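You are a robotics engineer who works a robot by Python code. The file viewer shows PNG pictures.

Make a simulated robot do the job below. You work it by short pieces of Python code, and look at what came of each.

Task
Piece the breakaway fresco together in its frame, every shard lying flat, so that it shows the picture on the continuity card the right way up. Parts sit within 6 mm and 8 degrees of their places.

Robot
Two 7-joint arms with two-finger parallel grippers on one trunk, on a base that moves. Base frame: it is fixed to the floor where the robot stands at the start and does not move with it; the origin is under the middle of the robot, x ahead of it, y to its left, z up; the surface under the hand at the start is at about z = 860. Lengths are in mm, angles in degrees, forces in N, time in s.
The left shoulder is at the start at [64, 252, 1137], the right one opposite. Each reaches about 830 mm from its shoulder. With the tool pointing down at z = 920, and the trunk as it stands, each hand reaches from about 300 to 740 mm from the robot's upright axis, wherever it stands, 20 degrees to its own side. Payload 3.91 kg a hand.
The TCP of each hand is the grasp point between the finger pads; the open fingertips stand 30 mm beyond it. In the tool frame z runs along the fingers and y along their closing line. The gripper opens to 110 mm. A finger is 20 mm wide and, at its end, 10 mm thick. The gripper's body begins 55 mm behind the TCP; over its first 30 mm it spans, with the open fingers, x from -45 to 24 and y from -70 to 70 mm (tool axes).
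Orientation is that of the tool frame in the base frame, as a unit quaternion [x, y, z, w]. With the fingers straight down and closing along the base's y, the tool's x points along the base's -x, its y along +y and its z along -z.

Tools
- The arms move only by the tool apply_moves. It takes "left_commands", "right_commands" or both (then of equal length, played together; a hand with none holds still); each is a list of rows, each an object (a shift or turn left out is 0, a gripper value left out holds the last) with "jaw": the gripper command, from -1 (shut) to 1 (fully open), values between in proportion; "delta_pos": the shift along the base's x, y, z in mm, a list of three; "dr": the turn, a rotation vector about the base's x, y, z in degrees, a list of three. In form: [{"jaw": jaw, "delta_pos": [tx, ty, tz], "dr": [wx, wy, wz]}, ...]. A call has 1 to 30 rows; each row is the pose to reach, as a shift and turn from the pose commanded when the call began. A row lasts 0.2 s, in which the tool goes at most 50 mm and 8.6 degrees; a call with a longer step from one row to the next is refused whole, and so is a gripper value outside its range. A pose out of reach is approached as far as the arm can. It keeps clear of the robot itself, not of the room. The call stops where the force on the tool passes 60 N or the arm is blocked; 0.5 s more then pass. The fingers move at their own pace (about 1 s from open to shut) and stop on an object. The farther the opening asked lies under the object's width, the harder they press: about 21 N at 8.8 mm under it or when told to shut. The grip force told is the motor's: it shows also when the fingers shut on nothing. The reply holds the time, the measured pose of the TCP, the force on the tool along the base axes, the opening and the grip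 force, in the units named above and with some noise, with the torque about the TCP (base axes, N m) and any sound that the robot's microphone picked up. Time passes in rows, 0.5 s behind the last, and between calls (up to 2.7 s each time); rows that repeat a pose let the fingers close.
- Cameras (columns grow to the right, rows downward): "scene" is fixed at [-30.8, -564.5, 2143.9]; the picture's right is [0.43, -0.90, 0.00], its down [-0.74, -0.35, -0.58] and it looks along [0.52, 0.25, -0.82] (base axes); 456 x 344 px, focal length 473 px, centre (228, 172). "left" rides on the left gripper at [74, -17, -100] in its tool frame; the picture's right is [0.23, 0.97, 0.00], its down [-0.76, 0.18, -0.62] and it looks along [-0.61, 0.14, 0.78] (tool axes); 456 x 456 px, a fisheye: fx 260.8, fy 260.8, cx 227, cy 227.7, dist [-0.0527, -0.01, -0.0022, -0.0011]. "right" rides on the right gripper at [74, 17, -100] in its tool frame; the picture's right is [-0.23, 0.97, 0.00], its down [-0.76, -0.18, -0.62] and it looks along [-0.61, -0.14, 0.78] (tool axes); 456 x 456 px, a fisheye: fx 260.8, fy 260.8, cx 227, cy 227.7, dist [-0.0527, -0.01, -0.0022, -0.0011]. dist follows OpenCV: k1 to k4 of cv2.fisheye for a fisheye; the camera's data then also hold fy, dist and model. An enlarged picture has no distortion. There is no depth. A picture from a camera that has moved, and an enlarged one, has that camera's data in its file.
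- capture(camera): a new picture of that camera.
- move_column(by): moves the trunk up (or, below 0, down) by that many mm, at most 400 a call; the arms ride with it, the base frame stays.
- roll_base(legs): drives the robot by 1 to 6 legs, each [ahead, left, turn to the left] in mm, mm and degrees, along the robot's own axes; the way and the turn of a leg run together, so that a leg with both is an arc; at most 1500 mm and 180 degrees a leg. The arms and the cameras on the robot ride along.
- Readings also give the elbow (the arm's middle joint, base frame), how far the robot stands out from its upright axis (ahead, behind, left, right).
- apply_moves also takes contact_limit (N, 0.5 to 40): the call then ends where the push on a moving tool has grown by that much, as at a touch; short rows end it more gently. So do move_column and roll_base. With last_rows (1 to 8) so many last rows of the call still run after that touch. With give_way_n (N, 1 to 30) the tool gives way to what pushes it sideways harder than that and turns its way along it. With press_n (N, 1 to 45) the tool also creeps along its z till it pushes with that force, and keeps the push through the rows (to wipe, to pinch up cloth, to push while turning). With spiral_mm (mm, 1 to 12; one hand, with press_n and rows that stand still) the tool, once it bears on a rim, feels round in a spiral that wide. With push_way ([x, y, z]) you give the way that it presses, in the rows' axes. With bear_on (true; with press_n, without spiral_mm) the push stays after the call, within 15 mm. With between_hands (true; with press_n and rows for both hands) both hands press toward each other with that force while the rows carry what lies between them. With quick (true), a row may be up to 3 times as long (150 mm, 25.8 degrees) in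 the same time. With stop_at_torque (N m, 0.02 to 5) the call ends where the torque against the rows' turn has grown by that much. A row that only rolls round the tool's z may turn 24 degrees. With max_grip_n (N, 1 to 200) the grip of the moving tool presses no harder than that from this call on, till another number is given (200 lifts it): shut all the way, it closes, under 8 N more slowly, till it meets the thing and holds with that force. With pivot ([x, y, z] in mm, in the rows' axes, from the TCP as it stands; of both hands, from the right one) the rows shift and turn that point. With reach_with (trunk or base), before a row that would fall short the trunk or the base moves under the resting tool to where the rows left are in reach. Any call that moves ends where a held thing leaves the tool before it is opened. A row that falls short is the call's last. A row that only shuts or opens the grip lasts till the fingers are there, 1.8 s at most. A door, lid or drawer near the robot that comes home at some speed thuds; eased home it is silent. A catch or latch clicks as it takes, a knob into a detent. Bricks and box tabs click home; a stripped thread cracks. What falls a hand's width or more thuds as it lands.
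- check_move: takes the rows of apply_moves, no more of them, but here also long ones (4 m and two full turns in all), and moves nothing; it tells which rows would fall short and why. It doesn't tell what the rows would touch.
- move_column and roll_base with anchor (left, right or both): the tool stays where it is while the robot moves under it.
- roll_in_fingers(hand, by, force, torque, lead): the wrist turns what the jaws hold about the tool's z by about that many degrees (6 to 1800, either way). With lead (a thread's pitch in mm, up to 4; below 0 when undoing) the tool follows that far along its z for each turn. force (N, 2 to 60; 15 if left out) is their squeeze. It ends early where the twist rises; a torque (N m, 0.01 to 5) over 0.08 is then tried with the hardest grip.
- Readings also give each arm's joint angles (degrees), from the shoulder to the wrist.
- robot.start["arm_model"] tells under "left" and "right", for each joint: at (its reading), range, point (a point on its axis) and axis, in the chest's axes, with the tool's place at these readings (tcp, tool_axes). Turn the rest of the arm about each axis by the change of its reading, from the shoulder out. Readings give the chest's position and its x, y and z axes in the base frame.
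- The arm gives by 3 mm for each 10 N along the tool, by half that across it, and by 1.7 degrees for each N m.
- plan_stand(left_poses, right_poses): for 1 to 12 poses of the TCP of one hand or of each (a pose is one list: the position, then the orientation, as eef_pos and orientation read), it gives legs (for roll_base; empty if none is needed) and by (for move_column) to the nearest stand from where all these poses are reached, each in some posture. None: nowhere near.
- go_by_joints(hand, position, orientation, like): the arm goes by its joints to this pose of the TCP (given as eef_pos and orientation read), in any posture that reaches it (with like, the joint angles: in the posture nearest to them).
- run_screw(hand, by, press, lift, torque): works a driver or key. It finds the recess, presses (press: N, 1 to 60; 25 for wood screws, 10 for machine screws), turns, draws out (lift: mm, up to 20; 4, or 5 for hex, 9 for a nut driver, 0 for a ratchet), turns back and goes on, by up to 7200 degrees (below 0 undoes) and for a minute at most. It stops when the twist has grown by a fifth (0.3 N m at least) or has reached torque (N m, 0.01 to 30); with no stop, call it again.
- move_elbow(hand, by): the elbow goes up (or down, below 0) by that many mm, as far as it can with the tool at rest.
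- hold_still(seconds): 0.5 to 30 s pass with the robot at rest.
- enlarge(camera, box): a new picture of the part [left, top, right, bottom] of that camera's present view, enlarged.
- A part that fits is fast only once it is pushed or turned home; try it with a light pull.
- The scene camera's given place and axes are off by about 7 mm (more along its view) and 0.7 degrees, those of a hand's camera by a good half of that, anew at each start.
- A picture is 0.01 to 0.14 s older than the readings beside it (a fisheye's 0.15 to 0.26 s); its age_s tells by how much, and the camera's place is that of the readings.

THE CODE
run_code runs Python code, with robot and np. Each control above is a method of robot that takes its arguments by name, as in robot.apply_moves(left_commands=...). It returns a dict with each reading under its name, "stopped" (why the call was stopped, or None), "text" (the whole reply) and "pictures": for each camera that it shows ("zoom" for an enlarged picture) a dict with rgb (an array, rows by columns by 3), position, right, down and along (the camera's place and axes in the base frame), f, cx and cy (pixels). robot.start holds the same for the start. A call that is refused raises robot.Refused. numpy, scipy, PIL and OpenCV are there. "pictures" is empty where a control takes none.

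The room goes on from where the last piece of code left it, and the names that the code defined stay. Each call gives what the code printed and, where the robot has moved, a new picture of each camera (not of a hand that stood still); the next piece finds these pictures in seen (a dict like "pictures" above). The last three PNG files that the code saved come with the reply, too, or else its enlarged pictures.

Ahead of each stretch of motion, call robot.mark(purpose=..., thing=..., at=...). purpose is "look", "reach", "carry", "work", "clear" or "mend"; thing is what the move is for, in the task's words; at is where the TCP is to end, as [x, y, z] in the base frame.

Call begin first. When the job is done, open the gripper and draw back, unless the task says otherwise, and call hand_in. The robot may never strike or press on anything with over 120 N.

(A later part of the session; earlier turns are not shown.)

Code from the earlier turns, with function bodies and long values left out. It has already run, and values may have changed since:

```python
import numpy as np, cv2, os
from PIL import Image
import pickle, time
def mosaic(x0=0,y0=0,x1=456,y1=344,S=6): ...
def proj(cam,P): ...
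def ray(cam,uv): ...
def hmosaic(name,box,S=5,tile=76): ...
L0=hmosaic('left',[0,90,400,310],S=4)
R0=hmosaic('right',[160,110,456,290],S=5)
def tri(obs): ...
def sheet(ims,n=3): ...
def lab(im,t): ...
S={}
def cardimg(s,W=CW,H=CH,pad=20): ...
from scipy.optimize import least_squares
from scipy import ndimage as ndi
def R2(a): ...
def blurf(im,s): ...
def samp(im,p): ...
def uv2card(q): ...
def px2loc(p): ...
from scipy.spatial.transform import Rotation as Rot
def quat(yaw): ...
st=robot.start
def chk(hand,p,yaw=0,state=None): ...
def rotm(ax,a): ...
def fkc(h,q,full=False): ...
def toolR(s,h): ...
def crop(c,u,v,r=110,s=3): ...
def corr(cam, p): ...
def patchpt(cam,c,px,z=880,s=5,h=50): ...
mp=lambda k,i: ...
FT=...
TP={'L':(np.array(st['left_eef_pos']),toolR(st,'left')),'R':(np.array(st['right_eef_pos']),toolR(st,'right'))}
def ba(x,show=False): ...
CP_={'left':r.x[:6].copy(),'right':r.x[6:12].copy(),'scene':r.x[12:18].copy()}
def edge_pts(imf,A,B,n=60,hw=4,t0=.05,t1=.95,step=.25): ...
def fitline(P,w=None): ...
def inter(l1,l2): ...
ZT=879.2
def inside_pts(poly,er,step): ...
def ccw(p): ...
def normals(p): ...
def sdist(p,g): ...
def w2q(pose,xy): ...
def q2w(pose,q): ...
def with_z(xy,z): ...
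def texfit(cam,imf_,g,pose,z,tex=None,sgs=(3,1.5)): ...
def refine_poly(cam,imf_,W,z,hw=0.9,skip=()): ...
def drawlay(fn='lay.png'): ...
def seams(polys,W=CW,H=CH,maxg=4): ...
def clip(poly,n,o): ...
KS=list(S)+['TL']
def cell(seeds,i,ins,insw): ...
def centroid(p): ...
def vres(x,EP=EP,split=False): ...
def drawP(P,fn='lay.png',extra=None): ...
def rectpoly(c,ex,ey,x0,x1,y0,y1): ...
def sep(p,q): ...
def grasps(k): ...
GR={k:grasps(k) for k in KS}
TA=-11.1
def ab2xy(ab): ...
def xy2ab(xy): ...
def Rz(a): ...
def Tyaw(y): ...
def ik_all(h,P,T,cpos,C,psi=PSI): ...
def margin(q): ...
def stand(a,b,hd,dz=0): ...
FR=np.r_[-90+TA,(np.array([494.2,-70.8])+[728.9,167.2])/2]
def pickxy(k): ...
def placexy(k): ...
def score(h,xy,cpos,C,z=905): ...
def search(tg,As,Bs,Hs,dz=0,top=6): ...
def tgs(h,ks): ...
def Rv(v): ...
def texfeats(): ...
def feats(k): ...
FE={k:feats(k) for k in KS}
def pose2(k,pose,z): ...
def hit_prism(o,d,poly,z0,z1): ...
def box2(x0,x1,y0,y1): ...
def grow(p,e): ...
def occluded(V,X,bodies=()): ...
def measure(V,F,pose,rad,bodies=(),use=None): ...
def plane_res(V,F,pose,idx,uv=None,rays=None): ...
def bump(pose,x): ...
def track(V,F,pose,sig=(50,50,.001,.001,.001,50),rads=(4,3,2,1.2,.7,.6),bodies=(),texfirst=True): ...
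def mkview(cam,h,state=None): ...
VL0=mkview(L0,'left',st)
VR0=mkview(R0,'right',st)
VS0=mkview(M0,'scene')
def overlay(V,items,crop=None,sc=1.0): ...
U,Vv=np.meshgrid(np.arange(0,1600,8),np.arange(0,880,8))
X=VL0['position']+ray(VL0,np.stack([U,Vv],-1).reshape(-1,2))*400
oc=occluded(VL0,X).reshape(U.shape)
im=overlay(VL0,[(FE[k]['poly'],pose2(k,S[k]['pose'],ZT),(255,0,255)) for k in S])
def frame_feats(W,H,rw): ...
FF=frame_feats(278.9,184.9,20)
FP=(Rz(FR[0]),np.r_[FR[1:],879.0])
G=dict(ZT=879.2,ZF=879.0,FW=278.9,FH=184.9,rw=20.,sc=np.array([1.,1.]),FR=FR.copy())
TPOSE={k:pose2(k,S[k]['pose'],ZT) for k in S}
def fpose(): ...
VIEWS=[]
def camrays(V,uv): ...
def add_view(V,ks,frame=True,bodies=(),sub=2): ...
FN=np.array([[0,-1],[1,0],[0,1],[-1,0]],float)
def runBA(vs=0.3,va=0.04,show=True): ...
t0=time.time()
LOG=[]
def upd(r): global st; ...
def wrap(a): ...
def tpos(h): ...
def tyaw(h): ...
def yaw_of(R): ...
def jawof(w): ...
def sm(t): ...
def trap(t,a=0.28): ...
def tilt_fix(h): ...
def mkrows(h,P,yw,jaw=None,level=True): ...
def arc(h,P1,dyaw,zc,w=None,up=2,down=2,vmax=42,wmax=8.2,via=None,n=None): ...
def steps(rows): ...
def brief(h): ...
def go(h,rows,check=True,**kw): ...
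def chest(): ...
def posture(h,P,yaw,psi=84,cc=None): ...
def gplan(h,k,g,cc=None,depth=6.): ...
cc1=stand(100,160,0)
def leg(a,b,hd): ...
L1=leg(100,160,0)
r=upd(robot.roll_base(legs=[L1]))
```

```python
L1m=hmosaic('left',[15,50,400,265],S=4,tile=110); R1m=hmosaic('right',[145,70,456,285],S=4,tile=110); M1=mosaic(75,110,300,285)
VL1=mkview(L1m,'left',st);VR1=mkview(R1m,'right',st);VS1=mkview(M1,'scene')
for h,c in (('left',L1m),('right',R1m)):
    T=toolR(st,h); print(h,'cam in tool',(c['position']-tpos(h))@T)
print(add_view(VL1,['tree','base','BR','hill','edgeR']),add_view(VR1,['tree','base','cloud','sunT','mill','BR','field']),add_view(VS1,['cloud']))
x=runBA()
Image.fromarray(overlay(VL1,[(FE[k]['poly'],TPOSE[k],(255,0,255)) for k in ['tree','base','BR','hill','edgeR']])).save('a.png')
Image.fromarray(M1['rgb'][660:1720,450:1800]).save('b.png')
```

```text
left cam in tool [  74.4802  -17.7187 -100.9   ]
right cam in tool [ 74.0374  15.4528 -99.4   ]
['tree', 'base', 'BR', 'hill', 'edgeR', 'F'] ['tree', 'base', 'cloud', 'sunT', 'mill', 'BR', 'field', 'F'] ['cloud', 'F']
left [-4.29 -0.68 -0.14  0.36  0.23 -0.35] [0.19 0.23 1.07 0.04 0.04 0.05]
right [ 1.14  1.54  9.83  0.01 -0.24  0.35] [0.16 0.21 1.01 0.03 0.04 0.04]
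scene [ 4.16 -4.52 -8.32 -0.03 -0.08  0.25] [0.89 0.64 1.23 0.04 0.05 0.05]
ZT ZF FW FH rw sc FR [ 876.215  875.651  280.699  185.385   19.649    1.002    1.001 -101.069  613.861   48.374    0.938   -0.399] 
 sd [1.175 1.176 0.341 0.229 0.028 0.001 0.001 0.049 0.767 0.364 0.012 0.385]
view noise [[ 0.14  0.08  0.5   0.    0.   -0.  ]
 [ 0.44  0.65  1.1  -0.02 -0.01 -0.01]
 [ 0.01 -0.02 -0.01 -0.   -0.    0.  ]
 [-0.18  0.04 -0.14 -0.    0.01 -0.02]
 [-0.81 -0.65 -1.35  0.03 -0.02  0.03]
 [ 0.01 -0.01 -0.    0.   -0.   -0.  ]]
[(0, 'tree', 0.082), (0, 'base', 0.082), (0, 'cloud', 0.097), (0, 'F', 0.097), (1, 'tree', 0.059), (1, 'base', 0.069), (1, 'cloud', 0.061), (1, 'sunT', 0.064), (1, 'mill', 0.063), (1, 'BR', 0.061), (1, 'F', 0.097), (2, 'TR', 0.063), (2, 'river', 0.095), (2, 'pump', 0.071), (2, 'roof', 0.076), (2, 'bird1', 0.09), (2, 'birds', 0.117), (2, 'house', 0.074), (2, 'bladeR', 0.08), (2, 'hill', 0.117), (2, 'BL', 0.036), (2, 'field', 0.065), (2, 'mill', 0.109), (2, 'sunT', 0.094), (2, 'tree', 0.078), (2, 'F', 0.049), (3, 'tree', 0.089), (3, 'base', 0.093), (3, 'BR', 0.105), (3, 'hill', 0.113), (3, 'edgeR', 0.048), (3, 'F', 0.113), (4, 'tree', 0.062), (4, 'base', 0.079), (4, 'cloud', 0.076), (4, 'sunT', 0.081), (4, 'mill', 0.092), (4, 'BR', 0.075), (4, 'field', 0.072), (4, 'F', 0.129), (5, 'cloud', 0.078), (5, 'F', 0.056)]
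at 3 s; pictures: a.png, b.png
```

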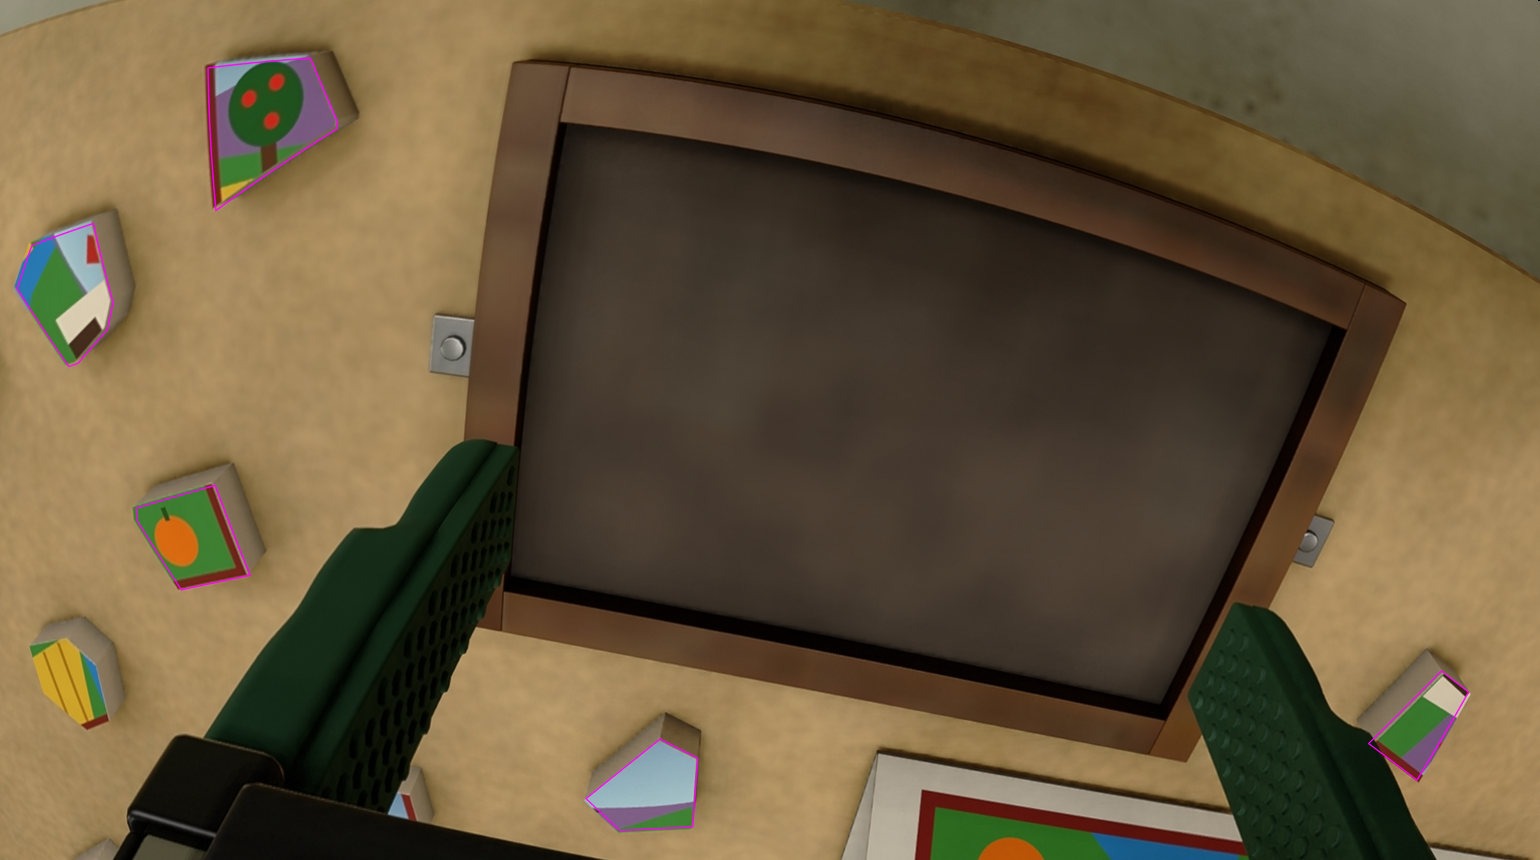

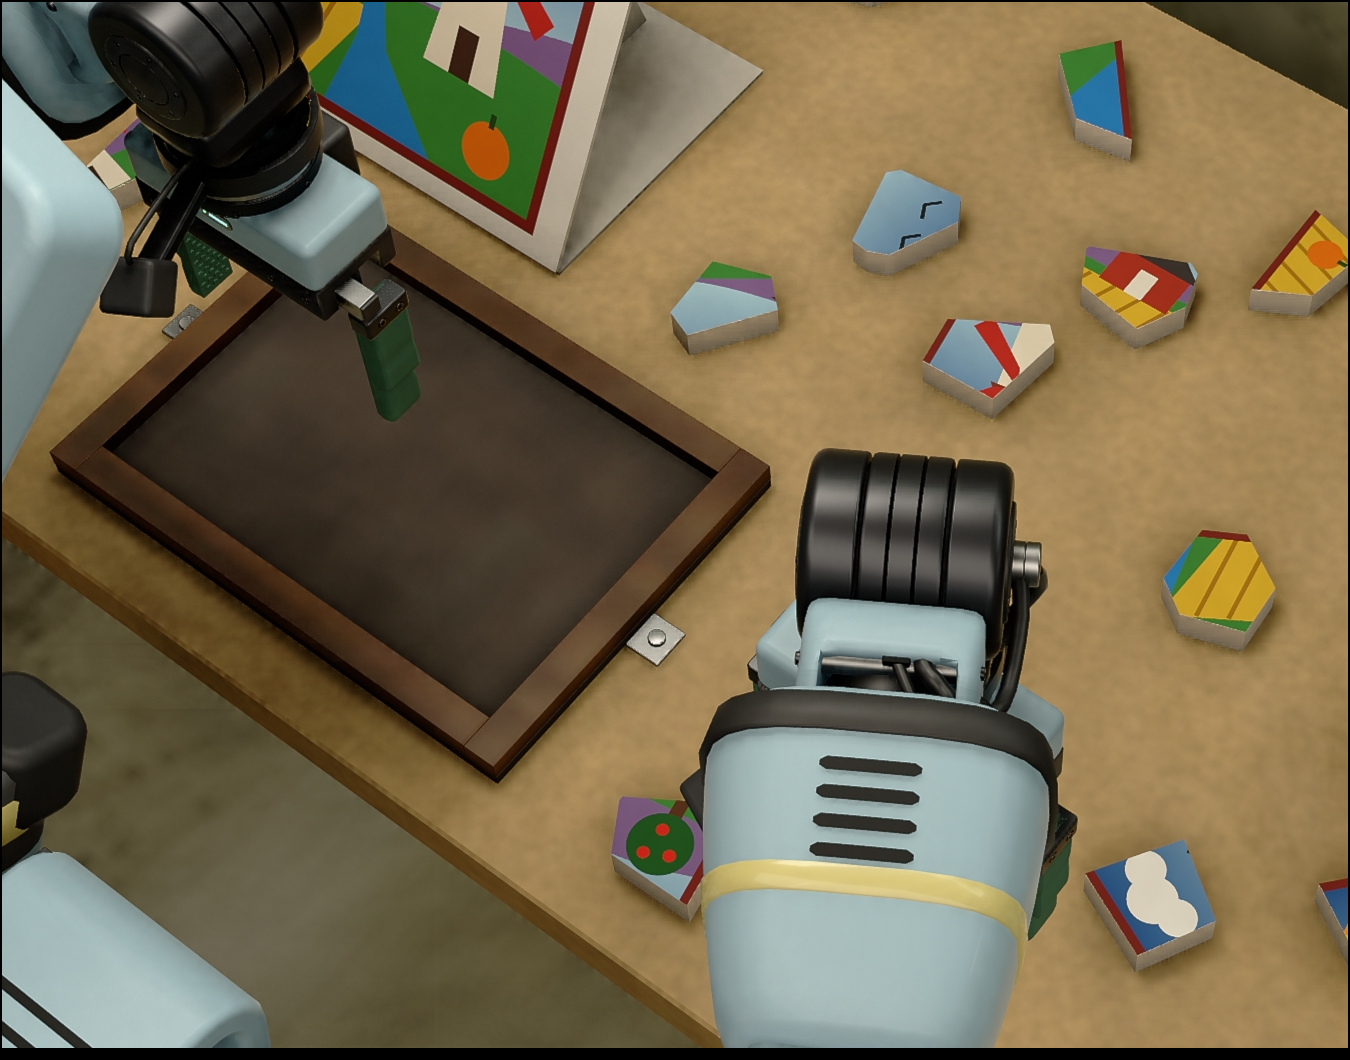

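```python
def mount(h):
    s=1 if h=='left' else -1
    rt=np.array([.2284*s,.9736,0]); rt/=np.linalg.norm(rt); al=np.array([-.6065,.1423*s,.7823]); al-=rt*(al@rt); al/=np.linalg.norm(al)
    return dict(position=np.array([74,-17.*s,-100]),right=rt,down=np.cross(al,rt),along=al)
def axes(c): 
    A=np.array([c['right'],c['down'],c['along']]).T; U,_,Vt=np.linalg.svd(A); return U@Vt
def avgraw(cam,h,state):
    m=mount(h); T=axes(cam)@axes(m).T
    return (cam['position']+np.array(state[h+'_eef_pos'])+T@m['position'])/2
def tool_from_cam(V):
    m=corr(mount(V['hand']),CP_[V['hand']]); T=axes(V)@axes(m).T
    return V['position']-T@m['position'],T
def mkview(cam,h,state=None):
    cam=dict(cam)
    if h!='scene': cam['position']=avgraw(cam,h,state)
    V=corr(cam,CP_[h]); V['raw']={k:cam[k] for k in ('position','right','down','along')}; V['imf']=blurf(cam['rgb'],0.6); V['hand']=h
    if h!='scene': V['tool']=tool_from_cam(V); V['width']=state[h+'_width']
    return V
for v,(c,h,s_) in zip([VIEWS[i] for i in (0,1,3,4)],((L0,'left',robot.start),(R0,'right',robot.start),(L1m,'left',st),(R1m,'right',st))):
    v['raw']['position']=avgraw(c,h,s_)
FT2=[]
for k,c,(a,b),uv in FT:
    h='left' if k=='L' else 'right'; cc=dict(c); cc.update(mount(h)); cc.pop('rgb'); FT2.append((h,cc,(a,np.sign(b)*55),np.array(uv)))
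def runBA(vs=0.6,va=0.05,show=True):
    ks=sorted({o[0] for v in VIEWS for o in v['ob']}-{'F'}); hs=['left','right','scene']
    x0=np.r_[CP_['left'],CP_['right'],CP_['scene'],G['ZT'],G['ZF'],G['FW'],G['FH'],G['rw'],G['sc'],G['FR'],.95,0]
    x0=np.r_[x0,np.concatenate([np.r_[yaw_of(TPOSE[k][0]),TPOSE[k][1][:2]] for k in ks]),np.concatenate([v.get('e',np.zeros(6)) for v in VIEWS])]
    o0=30; o1=o0+3*len(ks); SG=np.array([[.01]*3+[.001]*3 if v['hand']=='scene' else [vs]*3+[va]*3 for v in VIEWS])
    def f(x,split=False):
        r=[];info=[]
        for vi,v in enumerate(VIEWS):
            h=hs.index(v['hand']); e=x[o1+6*vi:o1+6*vi+6]; c=corr(v['raw'],x[6*h:6*h+6]+e); A=np.array([c['right'],c['down'],c['along']]); o=c['position']
            for k,idx,cr,_ in v['ob']:
                d=cr@A
                if k=='F':
                    q=w2q(x[25:28],(o+d*((x[19]-o[2])/d[:,2])[:,None])[:,:2]); t=idx-1; n=FN[t%4]
                    rr=(q*n).sum(1)-np.where(t%2==0,x[21],x[20])/2-(t//4)*x[22]
                else:
                    j=o0+3*ks.index(k); q=w2q(x[j:j+3],(o+d*((x[18]-o[2])/d[:,2])[:,None])[:,:2])
                    rr=((q-FE[k]['p'][idx]*x[23:25])*FE[k]['n'][idx]).sum(1)
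                r.append(rr/0.2); info.append((vi,k,len(rr),np.median(np.abs(rr)).round(3)))
        r=np.concatenate(r); r=np.sign(r)*np.sqrt(np.log1p(r*r))*0.4
        if split: return info
        pr=[x[:6]/[2,2,5,.25,.25,.25],x[6:12]/[2,2,5,.25,.25,.25],x[12:18]/[4,4,8,.45,.45,.45],[(x[28]-1)/.05,x[29]/.3],(x[o1:].reshape(-1,6)/SG).ravel()]
        for h,c,(a,b),uv in FT2:
            pr.append((proj(corr(c,x[:6] if h=='left' else x[6:12]),np.array([a*x[28],b+np.sign(b)*x[29],30]))-uv)/1.5)
        return np.concatenate([r]+pr)
    s=least_squares(f,x0,x_scale='jac',max_nfev=20); x=s.x; sd=np.sqrt(np.diag(np.linalg.inv(s.jac.T@s.jac)))
    if show:
        for i,h in enumerate(hs): print(h,x[6*i:6*i+6].round(2),sd[6*i:6*i+6].round(2))
        print('ZT ZF FW FH rw sc FR',x[18:30].round(3),'\n sd',sd[18:30].round(3)); print('view noise',x[o1:].reshape(-1,6)[-6:].round(2)); print('worst',sorted([(float(d),a,b) for a,b,c,d in f(x,True)])[-5:]); print('tips',f(x)[-2*len(FT2):].round(1))
    for i,h in enumerate(hs): CP_[h]=x[6*i:6*i+6].copy()
    for vi,v in enumerate(VIEWS): v['e']=x[o1+6*vi:o1+6*vi+6].copy()
    G.update(ZT=x[18],ZF=x[19],FW=x[20],FH=x[21],rw=x[22],sc=x[23:25].copy(),FR=x[25:28].copy())
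    for i,k in enumerate(ks): TPOSE[k]=(Rz(x[o0+3*i]),np.r_[x[o0+3*i+1:o0+3*i+3],x[18]])
    return x
x=runBA()
```

```text
left [-5.44 -0.71 -2.68  0.35  0.17 -0.29] [0.19 0.2  0.83 0.04 0.05 0.05]
right [-0.8   0.71  7.03  0.   -0.3   0.38] [0.17 0.18 0.76 0.04 0.05 0.05]
scene [ 2.77 -3.6  -8.91 -0.03 -0.03  0.31] [1.04 0.75 1.89 0.03 0.04 0.05]
ZT ZF FW FH rw sc FR [ 878.51   877.938  280.171  185.047   19.613    1.       1.    -101.147  611.986   47.041    0.947    0.002] 
 sd [1.076 1.08  0.504 0.335 0.04  0.002 0.002 0.059 0.771 0.55  0.009 0.284]
view noise [[ 0.27 -0.26  0.41  0.01  0.01 -0.01]
 [ 0.82  0.65  0.72 -0.01 -0.    0.01]
 [-0.   -0.    0.    0.   -0.    0.  ]
 [-0.4  -0.16 -0.5   0.01  0.01 -0.03]
 [-0.67 -0.23 -0.53  0.01 -0.01  0.06]
 [ 0.    0.   -0.   -0.    0.   -0.  ]]
worst [(0.111, 3, 'hill'), (0.113, 3, 'F'), (0.117, 2, 'birds'), (0.117, 2, 'hill'), (0.131, 4, 'F')]
tips [ 0.3 -0.2 -0.3 -0.8 -0.2  0.9 -0.1  0.3 -0.2 -0.3  0.6  1.8 -0.4 -0.2 -0.  -1.6]
at 3 s; pictures: none, as the robot has not moved
```

```python
gE=GR['edgeR'][0]; oE=gplan('left','edgeR',gE)[0]; print(oE)
gB=GR['BR'][0]; oB=gplan('right','BR',gB)[1]; print(oB)
tgt=oE['A']+[0,0,35]
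robot.mark(purpose='reach',thing='shard with the right edge and green hill',at=tgt.tolist())
A=tpos('left'); n=16; s=trap(np.arange(1,n+1)/n); s2=sm(np.arange(1,n+1)/n)
P=A+np.c_[s,s,s2]*(tgt-A)
rows=mkrows('left',P,wrap(oE['yaw']-tyaw('left'))*s,[jawof(gE['w']+18)]*n); print(steps(rows))
go('left',rows)
tg=oB['A']+[0,0,85]; q=posture('right',tg,oB['yaw'],84); print(q)
robot.mark(purpose='reach',thing='bottom right corner shard',at=oB['A'].tolist())
r=upd(robot.go_by_joints(hand='right',position=tg.tolist(),orientation=quat(oB['yaw']),like=q.tolist())); print(brief('right'))
```

```text
{'A': array([729.1418, 308.9992, 902.5097]), 'B': array([569.0308, -59.5123, 910.5097]), 'yaw': np.float64(60.18290384630086), 'd': np.float64(-71.33004270298616), 'qa': array([105.6521,  45.6734, -81.0015,  89.3278,  82.2062, -90.8801, 114.3224]), 'qb': array([110.2375,  -6.196 , -88.0018,  73.8057,  82.9689, -90.7838,  79.8497])}
{'A': array([ 648.0159, -257.2173,  902.5097]), 'B': array([522.1063, -51.5644, 910.5097]), 'yaw': np.float64(-81.45510129543226), 'd': np.float64(160.30796243874698), 'qa': array([106.6862,  42.1618, -81.4281,  80.3399,  82.343 , -90.4368, 107.8858]), 'qb': array([107.2137,  33.7708, -85.5455, 116.3034,  82.4551, -92.6911,  -7.9654])}
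(np.float64(33.397790346069314), np.float64(6.191000000000008))
left t=6.9 pos [727.9 308.4 938.6] yaw 60.00 tilt [-0.04 -0.16] w 69.9 grip 0.0 F [-0.1, -0.1, 0.6] q [114  46 -88  90  88 -90 115] elbow [527.0, 542.0, 1124.9] stopped None []
[116.4732  42.2242 -82.3338  80.3794  88.519  -97.3158 108.3345]
right t=11.2 pos [ 648.8 -257.4  988.2] yaw -81.40 tilt [0.07 0.09] w 109.6 grip 0.1 F [-0.5, 0.0, 0.1] q [115  42 -79  80  87 -99 108] elbow [365.9, -367.8, 1132.2] stopped None
at 11 s; pictures: scene, right, left
```

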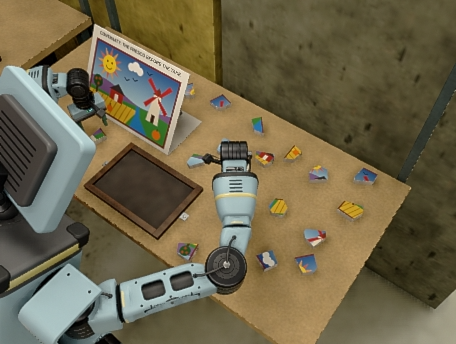

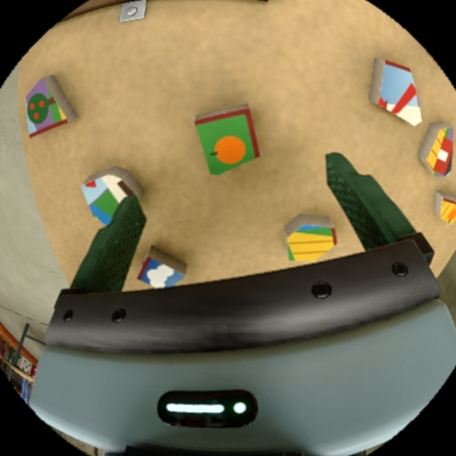

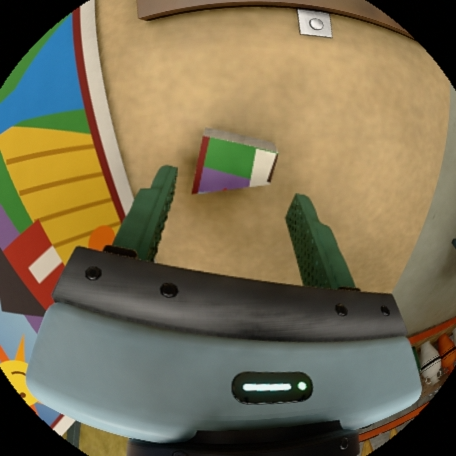

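```python
def snap(h,box=(10,20,446,295),S=4,tile=115): return mkview(hmosaic(h,list(box),S=S,tile=tile),h,st)
VR=snap('right',(15,45,456,295)); VL=snap('left',(120,0,345,260))
print(add_view(VR,['BR','base','tree','field','bladeR','cloud','house'],frame=False),add_view(VL,['edgeR'],frame=False))
x=runBA()
def thick(V,k,pose):
    R,t=pose; p=FE[k]['poly']; n=normals(p); out=[]; o=(V['position']-t)@R
    for i in range(len(p)):
        A,B=p[i],p[(i+1)%len(p)]
        if (o[:2]-A)@n[i]<25 or np.linalg.norm(B-A)<15: continue
        q=A+np.linspace(.15,.85,30)[:,None]*(B-A); hs=np.arange(15,25,.05)
        X=np.concatenate([np.repeat(q[:,None],len(hs),1),np.broadcast_to(-hs[None,:,None],(30,len(hs),1))],-1).reshape(-1,3)@R.T+t
        v=samp(V['imf'],proj(V,X)).reshape(30,len(hs),3).mean(0); g=np.linalg.norm(np.gradient(v,axis=0),axis=1); out.append((i,round(hs[ndi.gaussian_filter1d(g,3).argmax()],2)))
    return out
for V,ks in ((VR,['BR','field','bladeR','tree']),(VL,['edgeR'])):
    for k in ks:
        r=track(V,FE[k],TPOSE[k],sig=(5,5,3,.05,.05,5)); print(k,r['x'].round(2),r['mad'].round(3),thick(V,k,r['pose']),[(t,np.median(r['res'][FE[k]['ty'][r['idx']]==t]).round(2)) for t in np.unique(FE[k]['ty'][r['idx']])])
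Image.fromarray(VR['rgb']).save('a.png');Image.fromarray(VL['rgb']).save('b.png')
```

```text
['BR', 'base', 'tree', 'field', 'bladeR', 'cloud', 'house'] ['edgeR']
left [-5.45 -0.59 -4.01  0.34  0.16 -0.28] [0.17 0.19 0.57 0.04 0.05 0.05]
right [-0.67  0.89  5.73  0.   -0.35  0.36] [0.14 0.15 0.53 0.03 0.04 0.04]
scene [  2.13  -3.72 -11.09  -0.01  -0.01   0.31] [0.89 0.64 1.24 0.02 0.04 0.04]
ZT ZF FW FH rw sc FR [ 879.855  879.264  280.327  185.174   19.626    1.001    1.    -101.158  611.623   47.131    0.955    0.471] 
 sd [0.638 0.649 0.286 0.189 0.027 0.001 0.001 0.044 0.37  0.327 0.008 0.201]
view noise [[ 0.   -0.   -0.    0.    0.    0.  ]
 [-0.3   0.19 -0.69  0.    0.02 -0.02]
 [-0.98  0.05 -0.77 -0.    0.02  0.08]
 [ 0.    0.   -0.   -0.   -0.   -0.  ]
 [-0.02 -1.15 -0.19  0.03 -0.07 -0.06]
 [-0.06 -1.28  0.15  0.02 -0.   -0.  ]]
worst [(0.109, 3, 'F'), (0.11, 3, 'hill'), (0.112, 2, 'hill'), (0.118, 2, 'birds'), (0.128, 4, 'F')]
tips [ 0.3 -0.  -0.3 -0.6 -0.3  1.  -0.2  0.4  0.  -0.3  0.8  1.7 -0.5 -0.  -0.2 -1.4]
BR [ 0.23 -1.82 -0.5   0.01  0.   -0.03] 0.036 [(1, np.float64(21.0))] [(np.int64(0), np.float64(-0.01)), (np.int64(1), np.float64(0.2)), (np.int64(2), np.float64(0.03)), (np.int64(3), np.float64(0.08)), (np.int64(4), np.float64(0.02)), (np.int64(5), np.float64(-0.03))]
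field [ 0.27 -1.69 -0.16 -0.01 -0.   -0.13] 0.049 [(1, np.float64(20.9)), (2, np.float64(20.4))] [(np.int64(0), np.float64(0.0)), (np.int64(1), np.float64(0.09)), (np.int64(2), np.float64(-0.17)), (np.int64(3), np.float64(0.25)), (np.int64(4), np.float64(0.0)), (np.int64(6), np.float64(-0.08))]
bladeR [-0.01 -1.72  0.13 -0.    0.    0.05] 0.062 [(1, np.float64(20.05))] [(np.int64(0), np.float64(0.0)), (np.int64(1), np.float64(-0.0)), (np.int64(2), np.float64(-0.43)), (np.int64(3), np.float64(0.04)), (np.int64(4), np.float64(0.23)), (np.int64(5), np.float64(-0.02))]
tree [-0.02 -1.85 -1.3   0.   -0.03 -0.02] 0.063 [(4, np.float64(20.3))] [(np.int64(0), np.float64(0.01)), (np.int64(2), np.float64(0.01)), (np.int64(3), np.float64(-0.08)), (np.int64(4), np.float64(0.17)), (np.int64(5), np.float64(-0.06))]
edgeR [ 0.3   1.41  0.25 -0.01 -0.   -0.02] 0.058 [(3, np.float64(19.3))] [(np.int64(0), np.float64(-0.0)), (np.int64(1), np.float64(0.14)), (np.int64(2), np.float64(-0.06)), (np.int64(3), np.float64(0.06)), (np.int64(4), np.float64(-0.24))]
at 11 s; pictures: a.png, b.png
```

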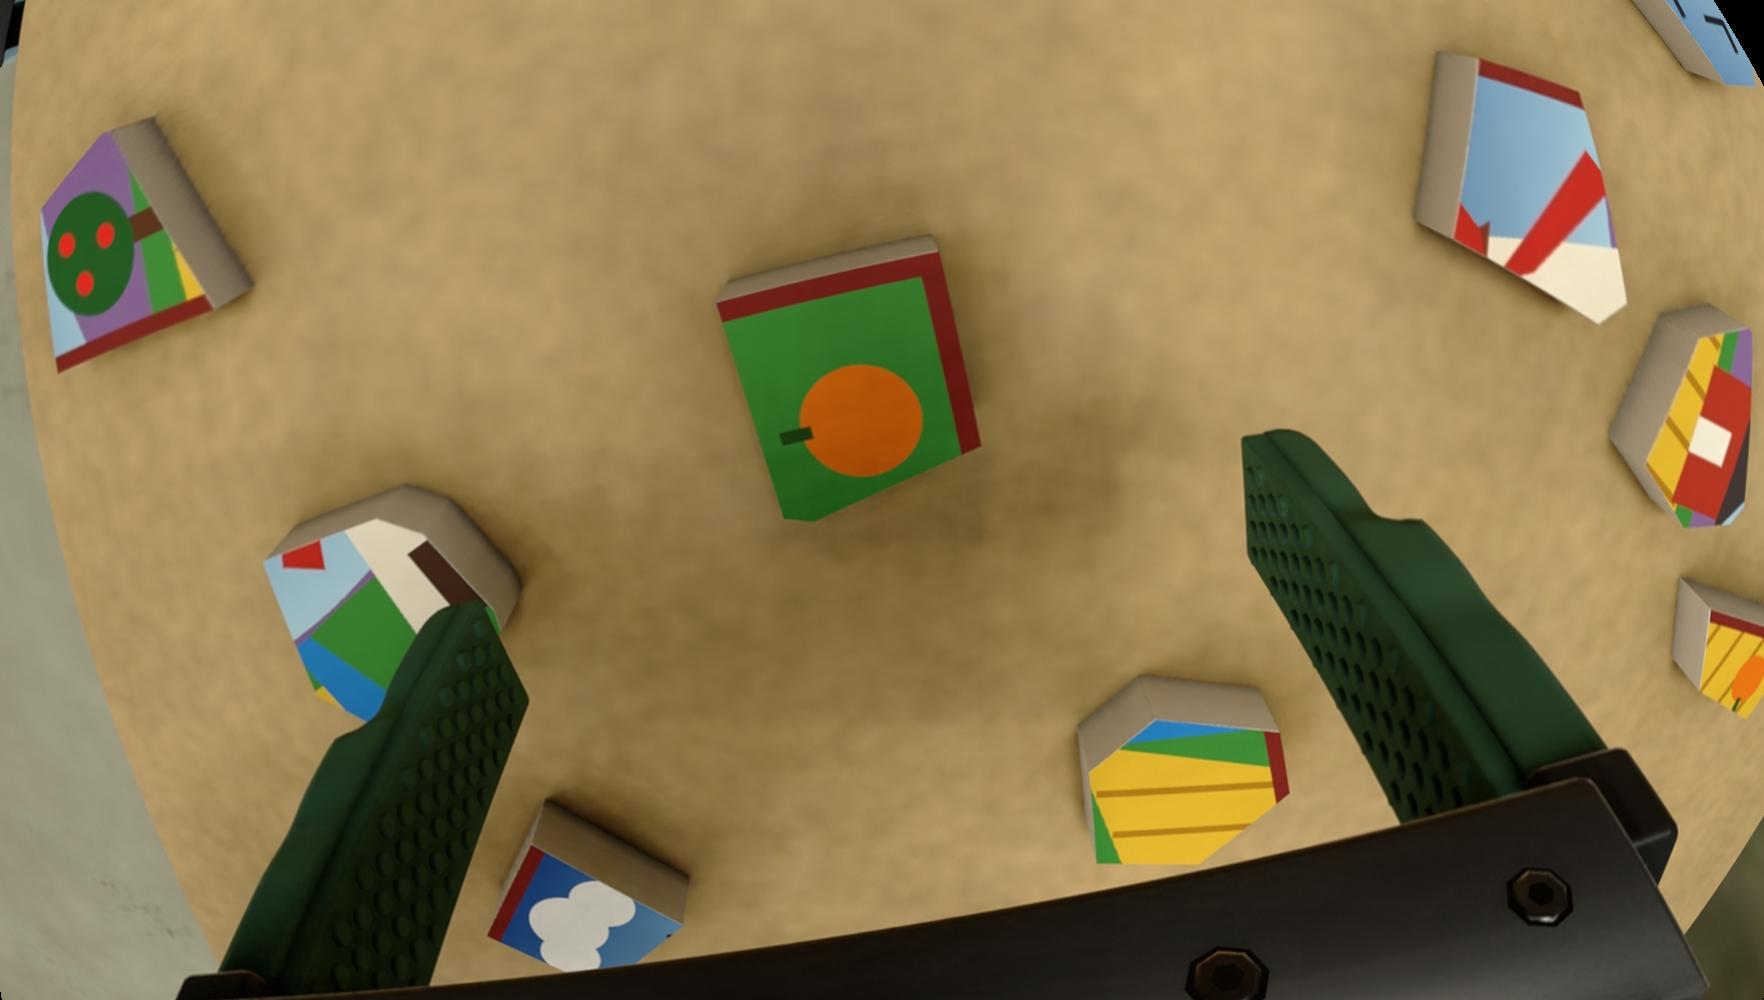

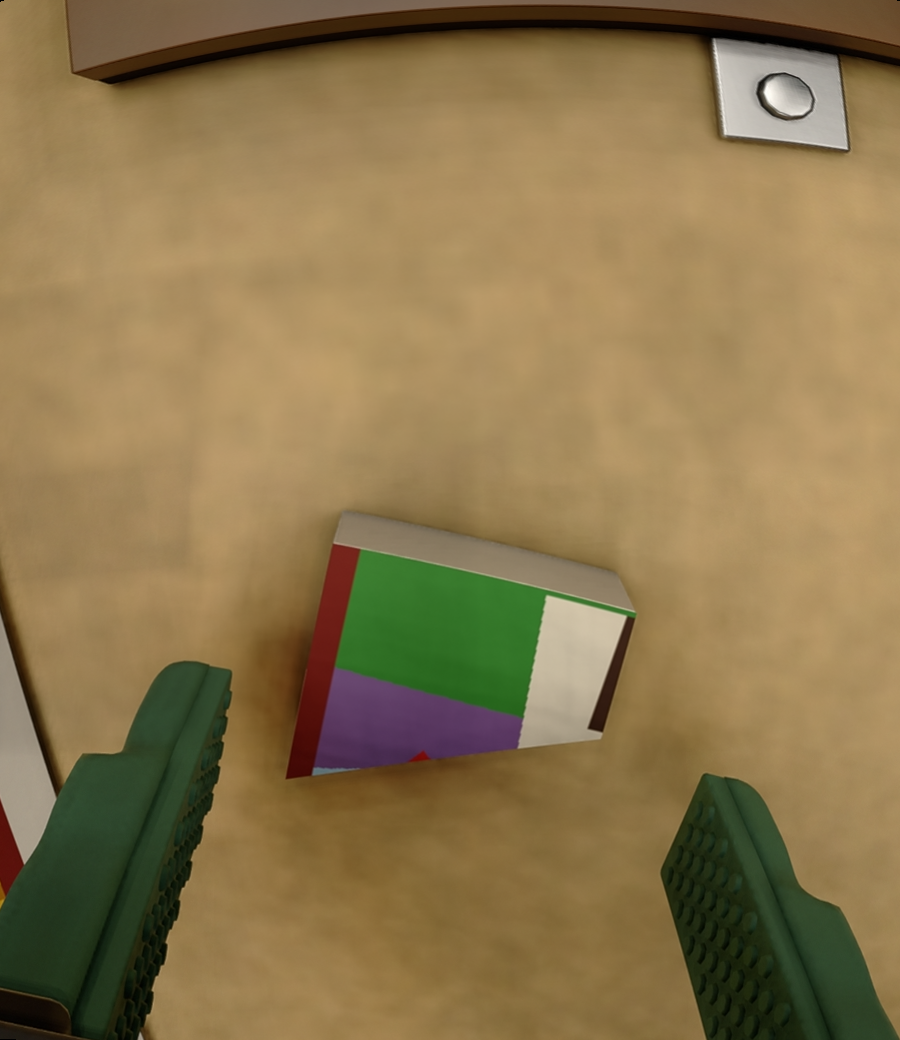

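```python
TOOL={}; PLACED={}; HELD={}
def tpos(h): return TOOL[h][0].copy()
def tyaw(h): T=TOOL[h][1]; return np.degrees(np.arctan2(-T[0,1],T[1,1]))
def tilt_fix(h): return np.degrees(np.cross(TOOL[h][1][:,2],[0,0,-1.]))
def from_reading(h): TOOL[h]=(np.array(st[h+'_eef_pos'],float),toolR(st,h))
def brief(h):
    T=toolR(st,h)
    return '%s t=%.1f read %s (est %s) yaw %.2f w %.1f grip %.1f F %s q %s elbow %s stopped %s'%(h,st['t'],st[h+'_eef_pos'],tpos(h).round(1),np.degrees(np.arctan2(-T[0,1],T[1,1])),st[h+'_width'],st[h+'_finger_force'],st.get(h+'_mean force',st[h+'_wrist_force']),np.round(st[h+'_joint angles']).astype(int),st[h+'_elbow'],st['stopped'])
def go(h,rows,check=True,**kw):
    a,b=steps(rows)
    if a>50 or b>8.6: kw['quick']=True
    if check:
        t=robot.check_move(**{h+'_commands':rows})['text']
        if 'every row is in reach' not in t: print('NOT RUN:',t); raise RuntimeError('reach')
    r=upd(robot.apply_moves(**{h+'_commands':rows},**kw))
    if r['stopped']: from_reading(h)
    else: TOOL[h]=(TOOL[h][0]+rows[-1]['delta_pos'],Rv(rows[-1]['dr'])@TOOL[h][1])
    print(brief(h))
    ex={k:v for k,v in r.items() if k not in robot.start and 'mean force' not in k}
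    if ex: print('  EXTRA',ex)
    return r
def setcam(V,pos,A):
    V.update(position=pos,right=A[:,0],down=A[:,1],along=A[:,2]); V['tool']=tool_from_cam(V)
def reloc(V,items,bodies=(),sp=0.8,sa=0.07,rads=(2.5,1.5,.9,.7)):
    """items: (features, pose, weight, own name); moves the camera so that they fit"""
    p0=V['position'].copy(); A0=axes(V); x=np.zeros(6); sig=np.array([sp]*3+[sa]*3)
    for rad in rads:
        ms=[]
        for F,pose,wt,nm in items:
            idx,uv,g=measure(V,F,pose,rad,[b[1:] for b in bodies if b[0]!=nm],(F['ty']==0) if (rad>1.2 and nm!='F') else None)
            if len(idx)>8: ms.append((F,pose,wt,nm,idx,camrays(V,uv)))
        if not ms: return None
        def f(x):
            A=Rv(x[3:])@A0; c=dict(position=p0+x[:3])
            return np.concatenate([plane_res(c,F,pose,idx,rays=cr@A.T) for F,pose,wt,nm,idx,cr in ms])
        w0=np.concatenate([np.full(len(m[4]),m[2]) for m in ms])
        for it in range(6):
            r0=f(x); J=np.array([(f(x+np.eye(6)[i]*1e-3)-r0)/1e-3 for i in range(6)]).T
            sc=max(rad*0.25,0.15)*(3 if it<2 else 1); w=w0/(1+(r0/sc)**2)**2/0.6**2
            Hh=J.T@(J*w[:,None])+np.diag(1/sig**2); x=x-np.linalg.solve(Hh,J.T@(w*r0)+x/sig**2)
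        setcam(V,p0+x[:3],Rv(x[3:])@A0)
    r0=f(x); j=0; info=[]
    for m in ms: n=len(m[4]); info.append('%s:%d/%.2f'%(m[3],n,np.median(np.abs(r0[j:j+n])))); j+=n
    h=V['hand']; d=(V['tool'][0]-TOOL[h][0]) if h in TOOL else np.zeros(3); da=Rot.from_matrix(V['tool'][1]@TOOL[h][1].T).as_rotvec(degrees=True) if h in TOOL else np.zeros(3)
    print('reloc',x.round(2),'sd',np.sqrt(np.diag(np.linalg.inv(Hh))).round(2),info,'| tool',V['tool'][0].round(2),'vs est',d.round(2),da.round(2))
    TOOL[h]=V['tool']; return x
def rescale():
    # fold the fitted scale into the shard models
    global FE
    for k in KS:
        FE[k]=dict(FE[k]); 
    return
for h,V,ks in (('right',VR,['BR','base','tree','field','bladeR','cloud']),('left',VL,['edgeR'])):
    V2=dict(V); V2.update(corr(V['raw'],CP_[h])); V2['tool']=tool_from_cam(V2)
    reloc(V2,[(FE[k],TPOSE[k],1,k) for k in ks])
def grasp_pose(k,g,depth,yaw_near,pose=None):
    R,t=pose or TPOSE[k]; th=yaw_of(R); ang=np.degrees(np.arctan2(g['ey'][1],g['ey'][0]))
    y=th+ang-90; y=y+180*np.round((yaw_near-y)/180)
    return np.r_[t[:2]+R2(th)@(g['c']-FE[k]['c']),G['ZT']-depth+30],y
def line(h,P1,dyaw,n,w=None,lead=1.0,hold=0):
    A=tpos(h); i=np.arange(1,n+1)/n; s=sm(i/lead); sz=sm(i)
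    P=A+np.c_[s,s,sz]*(np.array(P1)-A); P=np.vstack([P]+[P[-1:]]*hold); s=np.r_[s,[1]*hold]
    return mkrows(h,P,dyaw*s,None if w is None else [jawof(w)]*(n+hold))
A,y=grasp_pose('BR',gB,6,tyaw('right')); print(A,y)
go('right',line('right',A,y-tyaw('right'),6,gB['w']+14,lead=.7))
```

```text
reloc [ 0.09  1.   -0.55  0.04  0.09  0.  ] sd [0.1  0.07 0.04 0.02 0.02 0.01] ['BR:417/0.05', 'base:301/0.06', 'tree:534/0.06', 'field:540/0.05', 'bladeR:424/0.07', 'cloud:212/0.06'] | tool [ 648.26 -257.23  986.98] vs est [0. 0. 0.] [0. 0. 0.]
reloc [-0.15 -0.8  -1.07 -0.02  0.    0.  ] sd [0.22 0.25 0.35 0.07 0.07 0.07] ['edgeR:301/0.06'] | tool [728.3  307.8  937.08] vs est [0. 0. 0.] [0. 0. 0.]
[ 647.5796 -257.3204  903.855 ] -81.50393695664297
right t=12.6 read [648.2, -257.5, 904.5] (est [ 647.6 -257.3  903.9]) yaw -81.40 w 58.9 grip 0.1 F [1.3, 0.9, 0.1] q [107  42 -82  81  83 -91 108] elbow [360.1, -368.4, 1094.0] stopped None
  EXTRA {"right joints allow a turn about the tool's z of": [60.0, -280.0]}
at 13 s; pictures: scene, right
```

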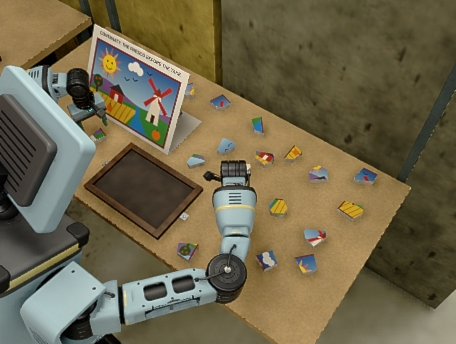

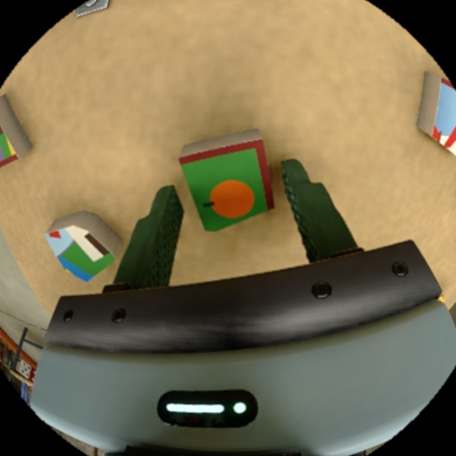

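```python
V=snap('right',(40,105,345,290))
print(add_view(V,['BR','base'],frame=False))
reloc(V,[(FE[k],TPOSE[k],1,k) for k in ['BR','base']])
def in_tool(V,pose):
    P,T=V['tool']; return (T.T@pose[0],(pose[1]-P)@T)
def descr(ih): 
    R,t=ih; return 'in tool: centre %s depth %.2f tilt %s'%(t[:2].round(2),30-t[2],np.degrees(R[:2,2]).round(2))
print(descr(in_tool(V,TPOSE['BR'])))
im=overlay(V,[(FE['BR']['poly'],TPOSE['BR'],(255,0,255))])
P,T=V['tool']
for s_ in (1,-1):
    for x_ in (9.5,-9.5):
        cv2.circle(im,tuple(np.round(proj(V,P+T@[x_,s_*(V['width']/2+.47),30])).astype(int)),2,(255,255,0),-1)
Image.fromarray(im).save('a.png')
```

```text
['BR']
reloc [-0.24  0.88  5.   -0.07  0.01 -0.06] sd [0.17 0.16 0.22 0.07 0.06 0.04] ['BR:417/0.10', 'base:196/0.09'] | tool [ 647.49 -257.05  909.11] vs est [-0.09  0.27  5.26] [-0.03  0.05  0.02]
in tool: centre [-0.05 -0.64] depth 0.75 tilt [-0.02 -0.05]
at 13 s; pictures: a.png
```

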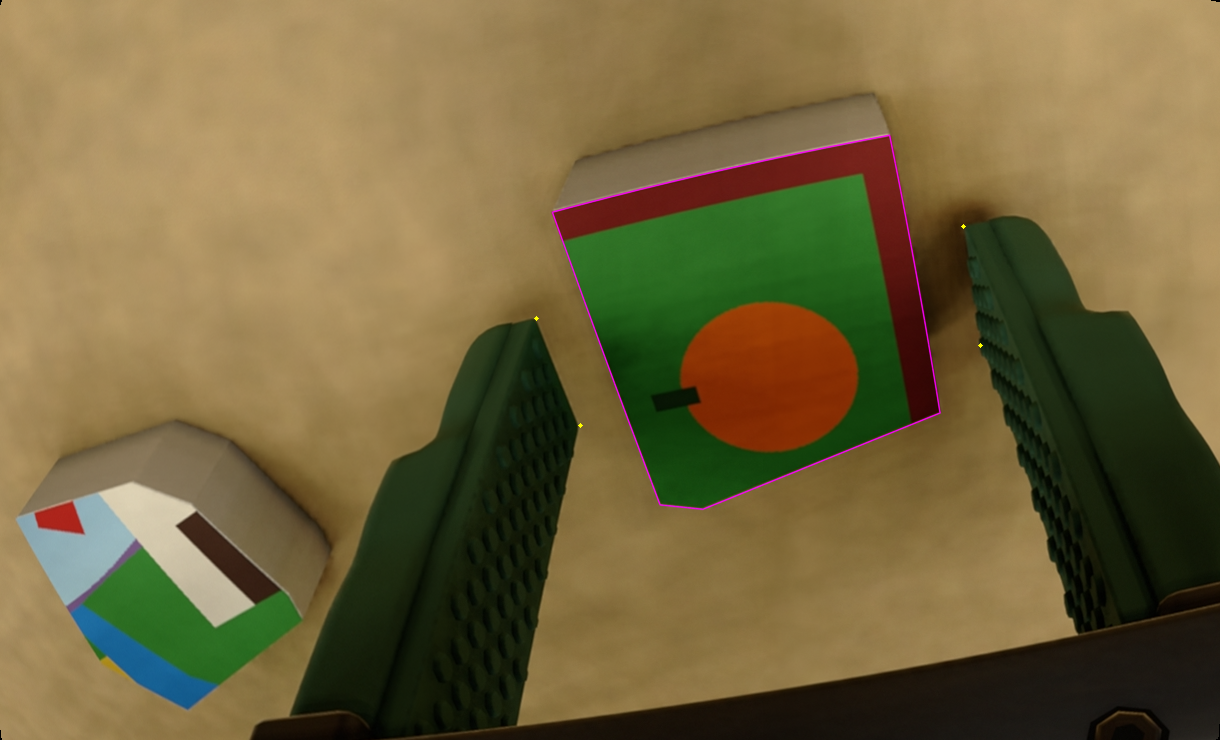

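```python
VIEWS.pop()
r=upd(robot.hold_still(seconds=0.5)); print(brief('right'))
V=snap('right',(40,105,345,290))
TOOL['right']=(np.array([647.58,-257.32,903.86]),TOOL['right'][1])
reloc(V,[(FE[k],TPOSE[k],1,k) for k in ['BR','base']])
print(descr(in_tool(V,TPOSE['BR'])))
```

```text
right t=13.1 read [648.0, -257.5, 904.3] (est [ 647.5 -257.   909.1]) yaw -81.40 w 58.9 grip 0.1 F [-0.15, 0.17, -0.21] q [107  42 -82  81  83 -91 108] elbow [358.8, -369.5, 1095.0] stopped None
reloc [ 0.22  1.1   0.91  0.01  0.02 -0.04] sd [0.14 0.14 0.17 0.06 0.05 0.03] ['BR:417/0.05', 'base:372/0.06'] | tool [ 647.79 -256.73  904.71] vs est [0.21 0.59 0.85] [0.1  0.02 0.  ]
in tool: centre [-0.37 -0.98] depth 5.14 tilt [ 0.09 -0.06]
at 13 s; pictures: scene, 251_zoom.png, 252_zoom.png, 253_zoom.png
```

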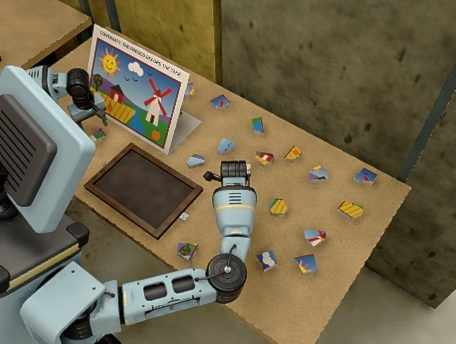

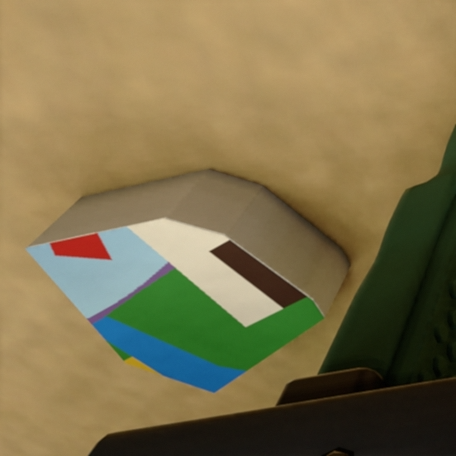

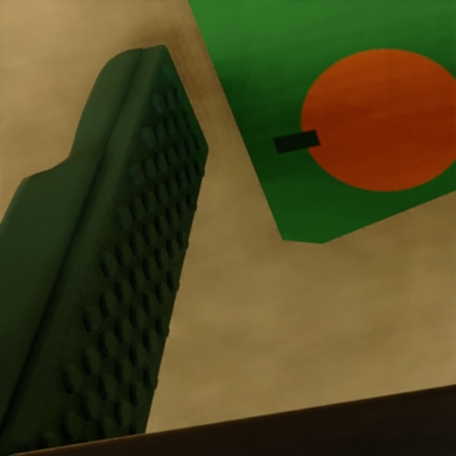

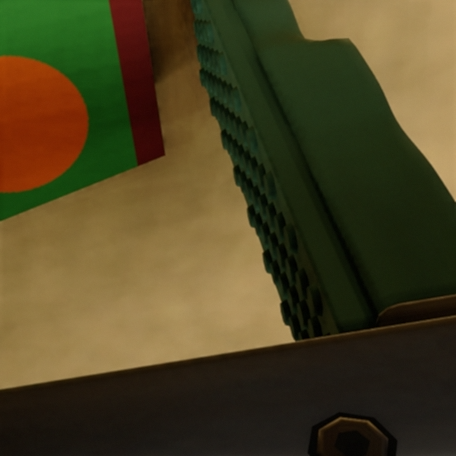

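```python
print(add_view(V,['BR','base'],frame=False))
def tiny(): Image.fromarray(np.zeros((8,8,3),np.uint8)).save('n.png')
def close_on(h,k,g,depth,force=12):
    A,y=grasp_pose(k,g,depth,tyaw(h)); d=A-tpos(h); print('trim',d.round(2),round(y-tyaw(h),2))
    rows=mkrows(h,np.array([A]*6),[y-tyaw(h)]*6,[None]+[-1.]*5)
    return go(h,rows,max_grip_n=force)
robot.mark(purpose='reach',thing='bottom right corner shard',at=A.tolist())
r=close_on('right','BR',gB,6)
V=snap('right',(40,105,345,290))
reloc(V,[(FE[k],TPOSE[k],1,k) for k in ['base']])
def track_held(V,k,init):
    r=track(V,FE[k],init,sig=(8,8,1.5,2,2,10),rads=(4,3,2,1.2,.7,.6,.6))
    ih=in_tool(V,r['pose']); print('held',k,'x',r['x'].round(2),'n',r['n'],'mad %.3f inl %.2f'%(r['mad'],r['inl']),descr(ih)); return r,ih
r,ih=track_held(V,'BR',TPOSE['BR']); HELD['right']=('BR',ih)
Image.fromarray(overlay(V,[(FE['BR']['poly'],r['pose'],(255,0,255))])[:,400:1200]).save('a.png')
```

```text
['BR', 'base']
trim [-0.21 -0.59 -0.86] -0.02
right t=15.0 read [647.7, -257.9, 902.9] (est [ 647.6 -257.3  903.9]) yaw -81.72 w 44.8 grip 12.4 F [-0.27, 0.13, 0.28] q [107  42 -82  81  82 -90 108] elbow [358.4, -366.4, 1095.0] stopped None
  EXTRA {"right joints allow a turn about the tool's z of": [60.0, -280.0]}
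reloc [ 0.18  0.75  0.93 -0.01  0.04 -0.01] sd [0.29 0.28 0.36 0.06 0.06 0.06] ['base:408/0.05'] | tool [ 647.38 -257.93  903.96] vs est [-0.19 -0.62  0.11] [-0.2  -0.27 -0.07]
held BR x [-0.37  0.04 -0.18  0.34 -0.19 -0.02] n 367 mad 0.038 inl 0.97 in tool: centre [ 1.   -0.89] depth 5.72 tilt [-0.55 -0.  ]
at 15 s; pictures: scene, right, a.png
```

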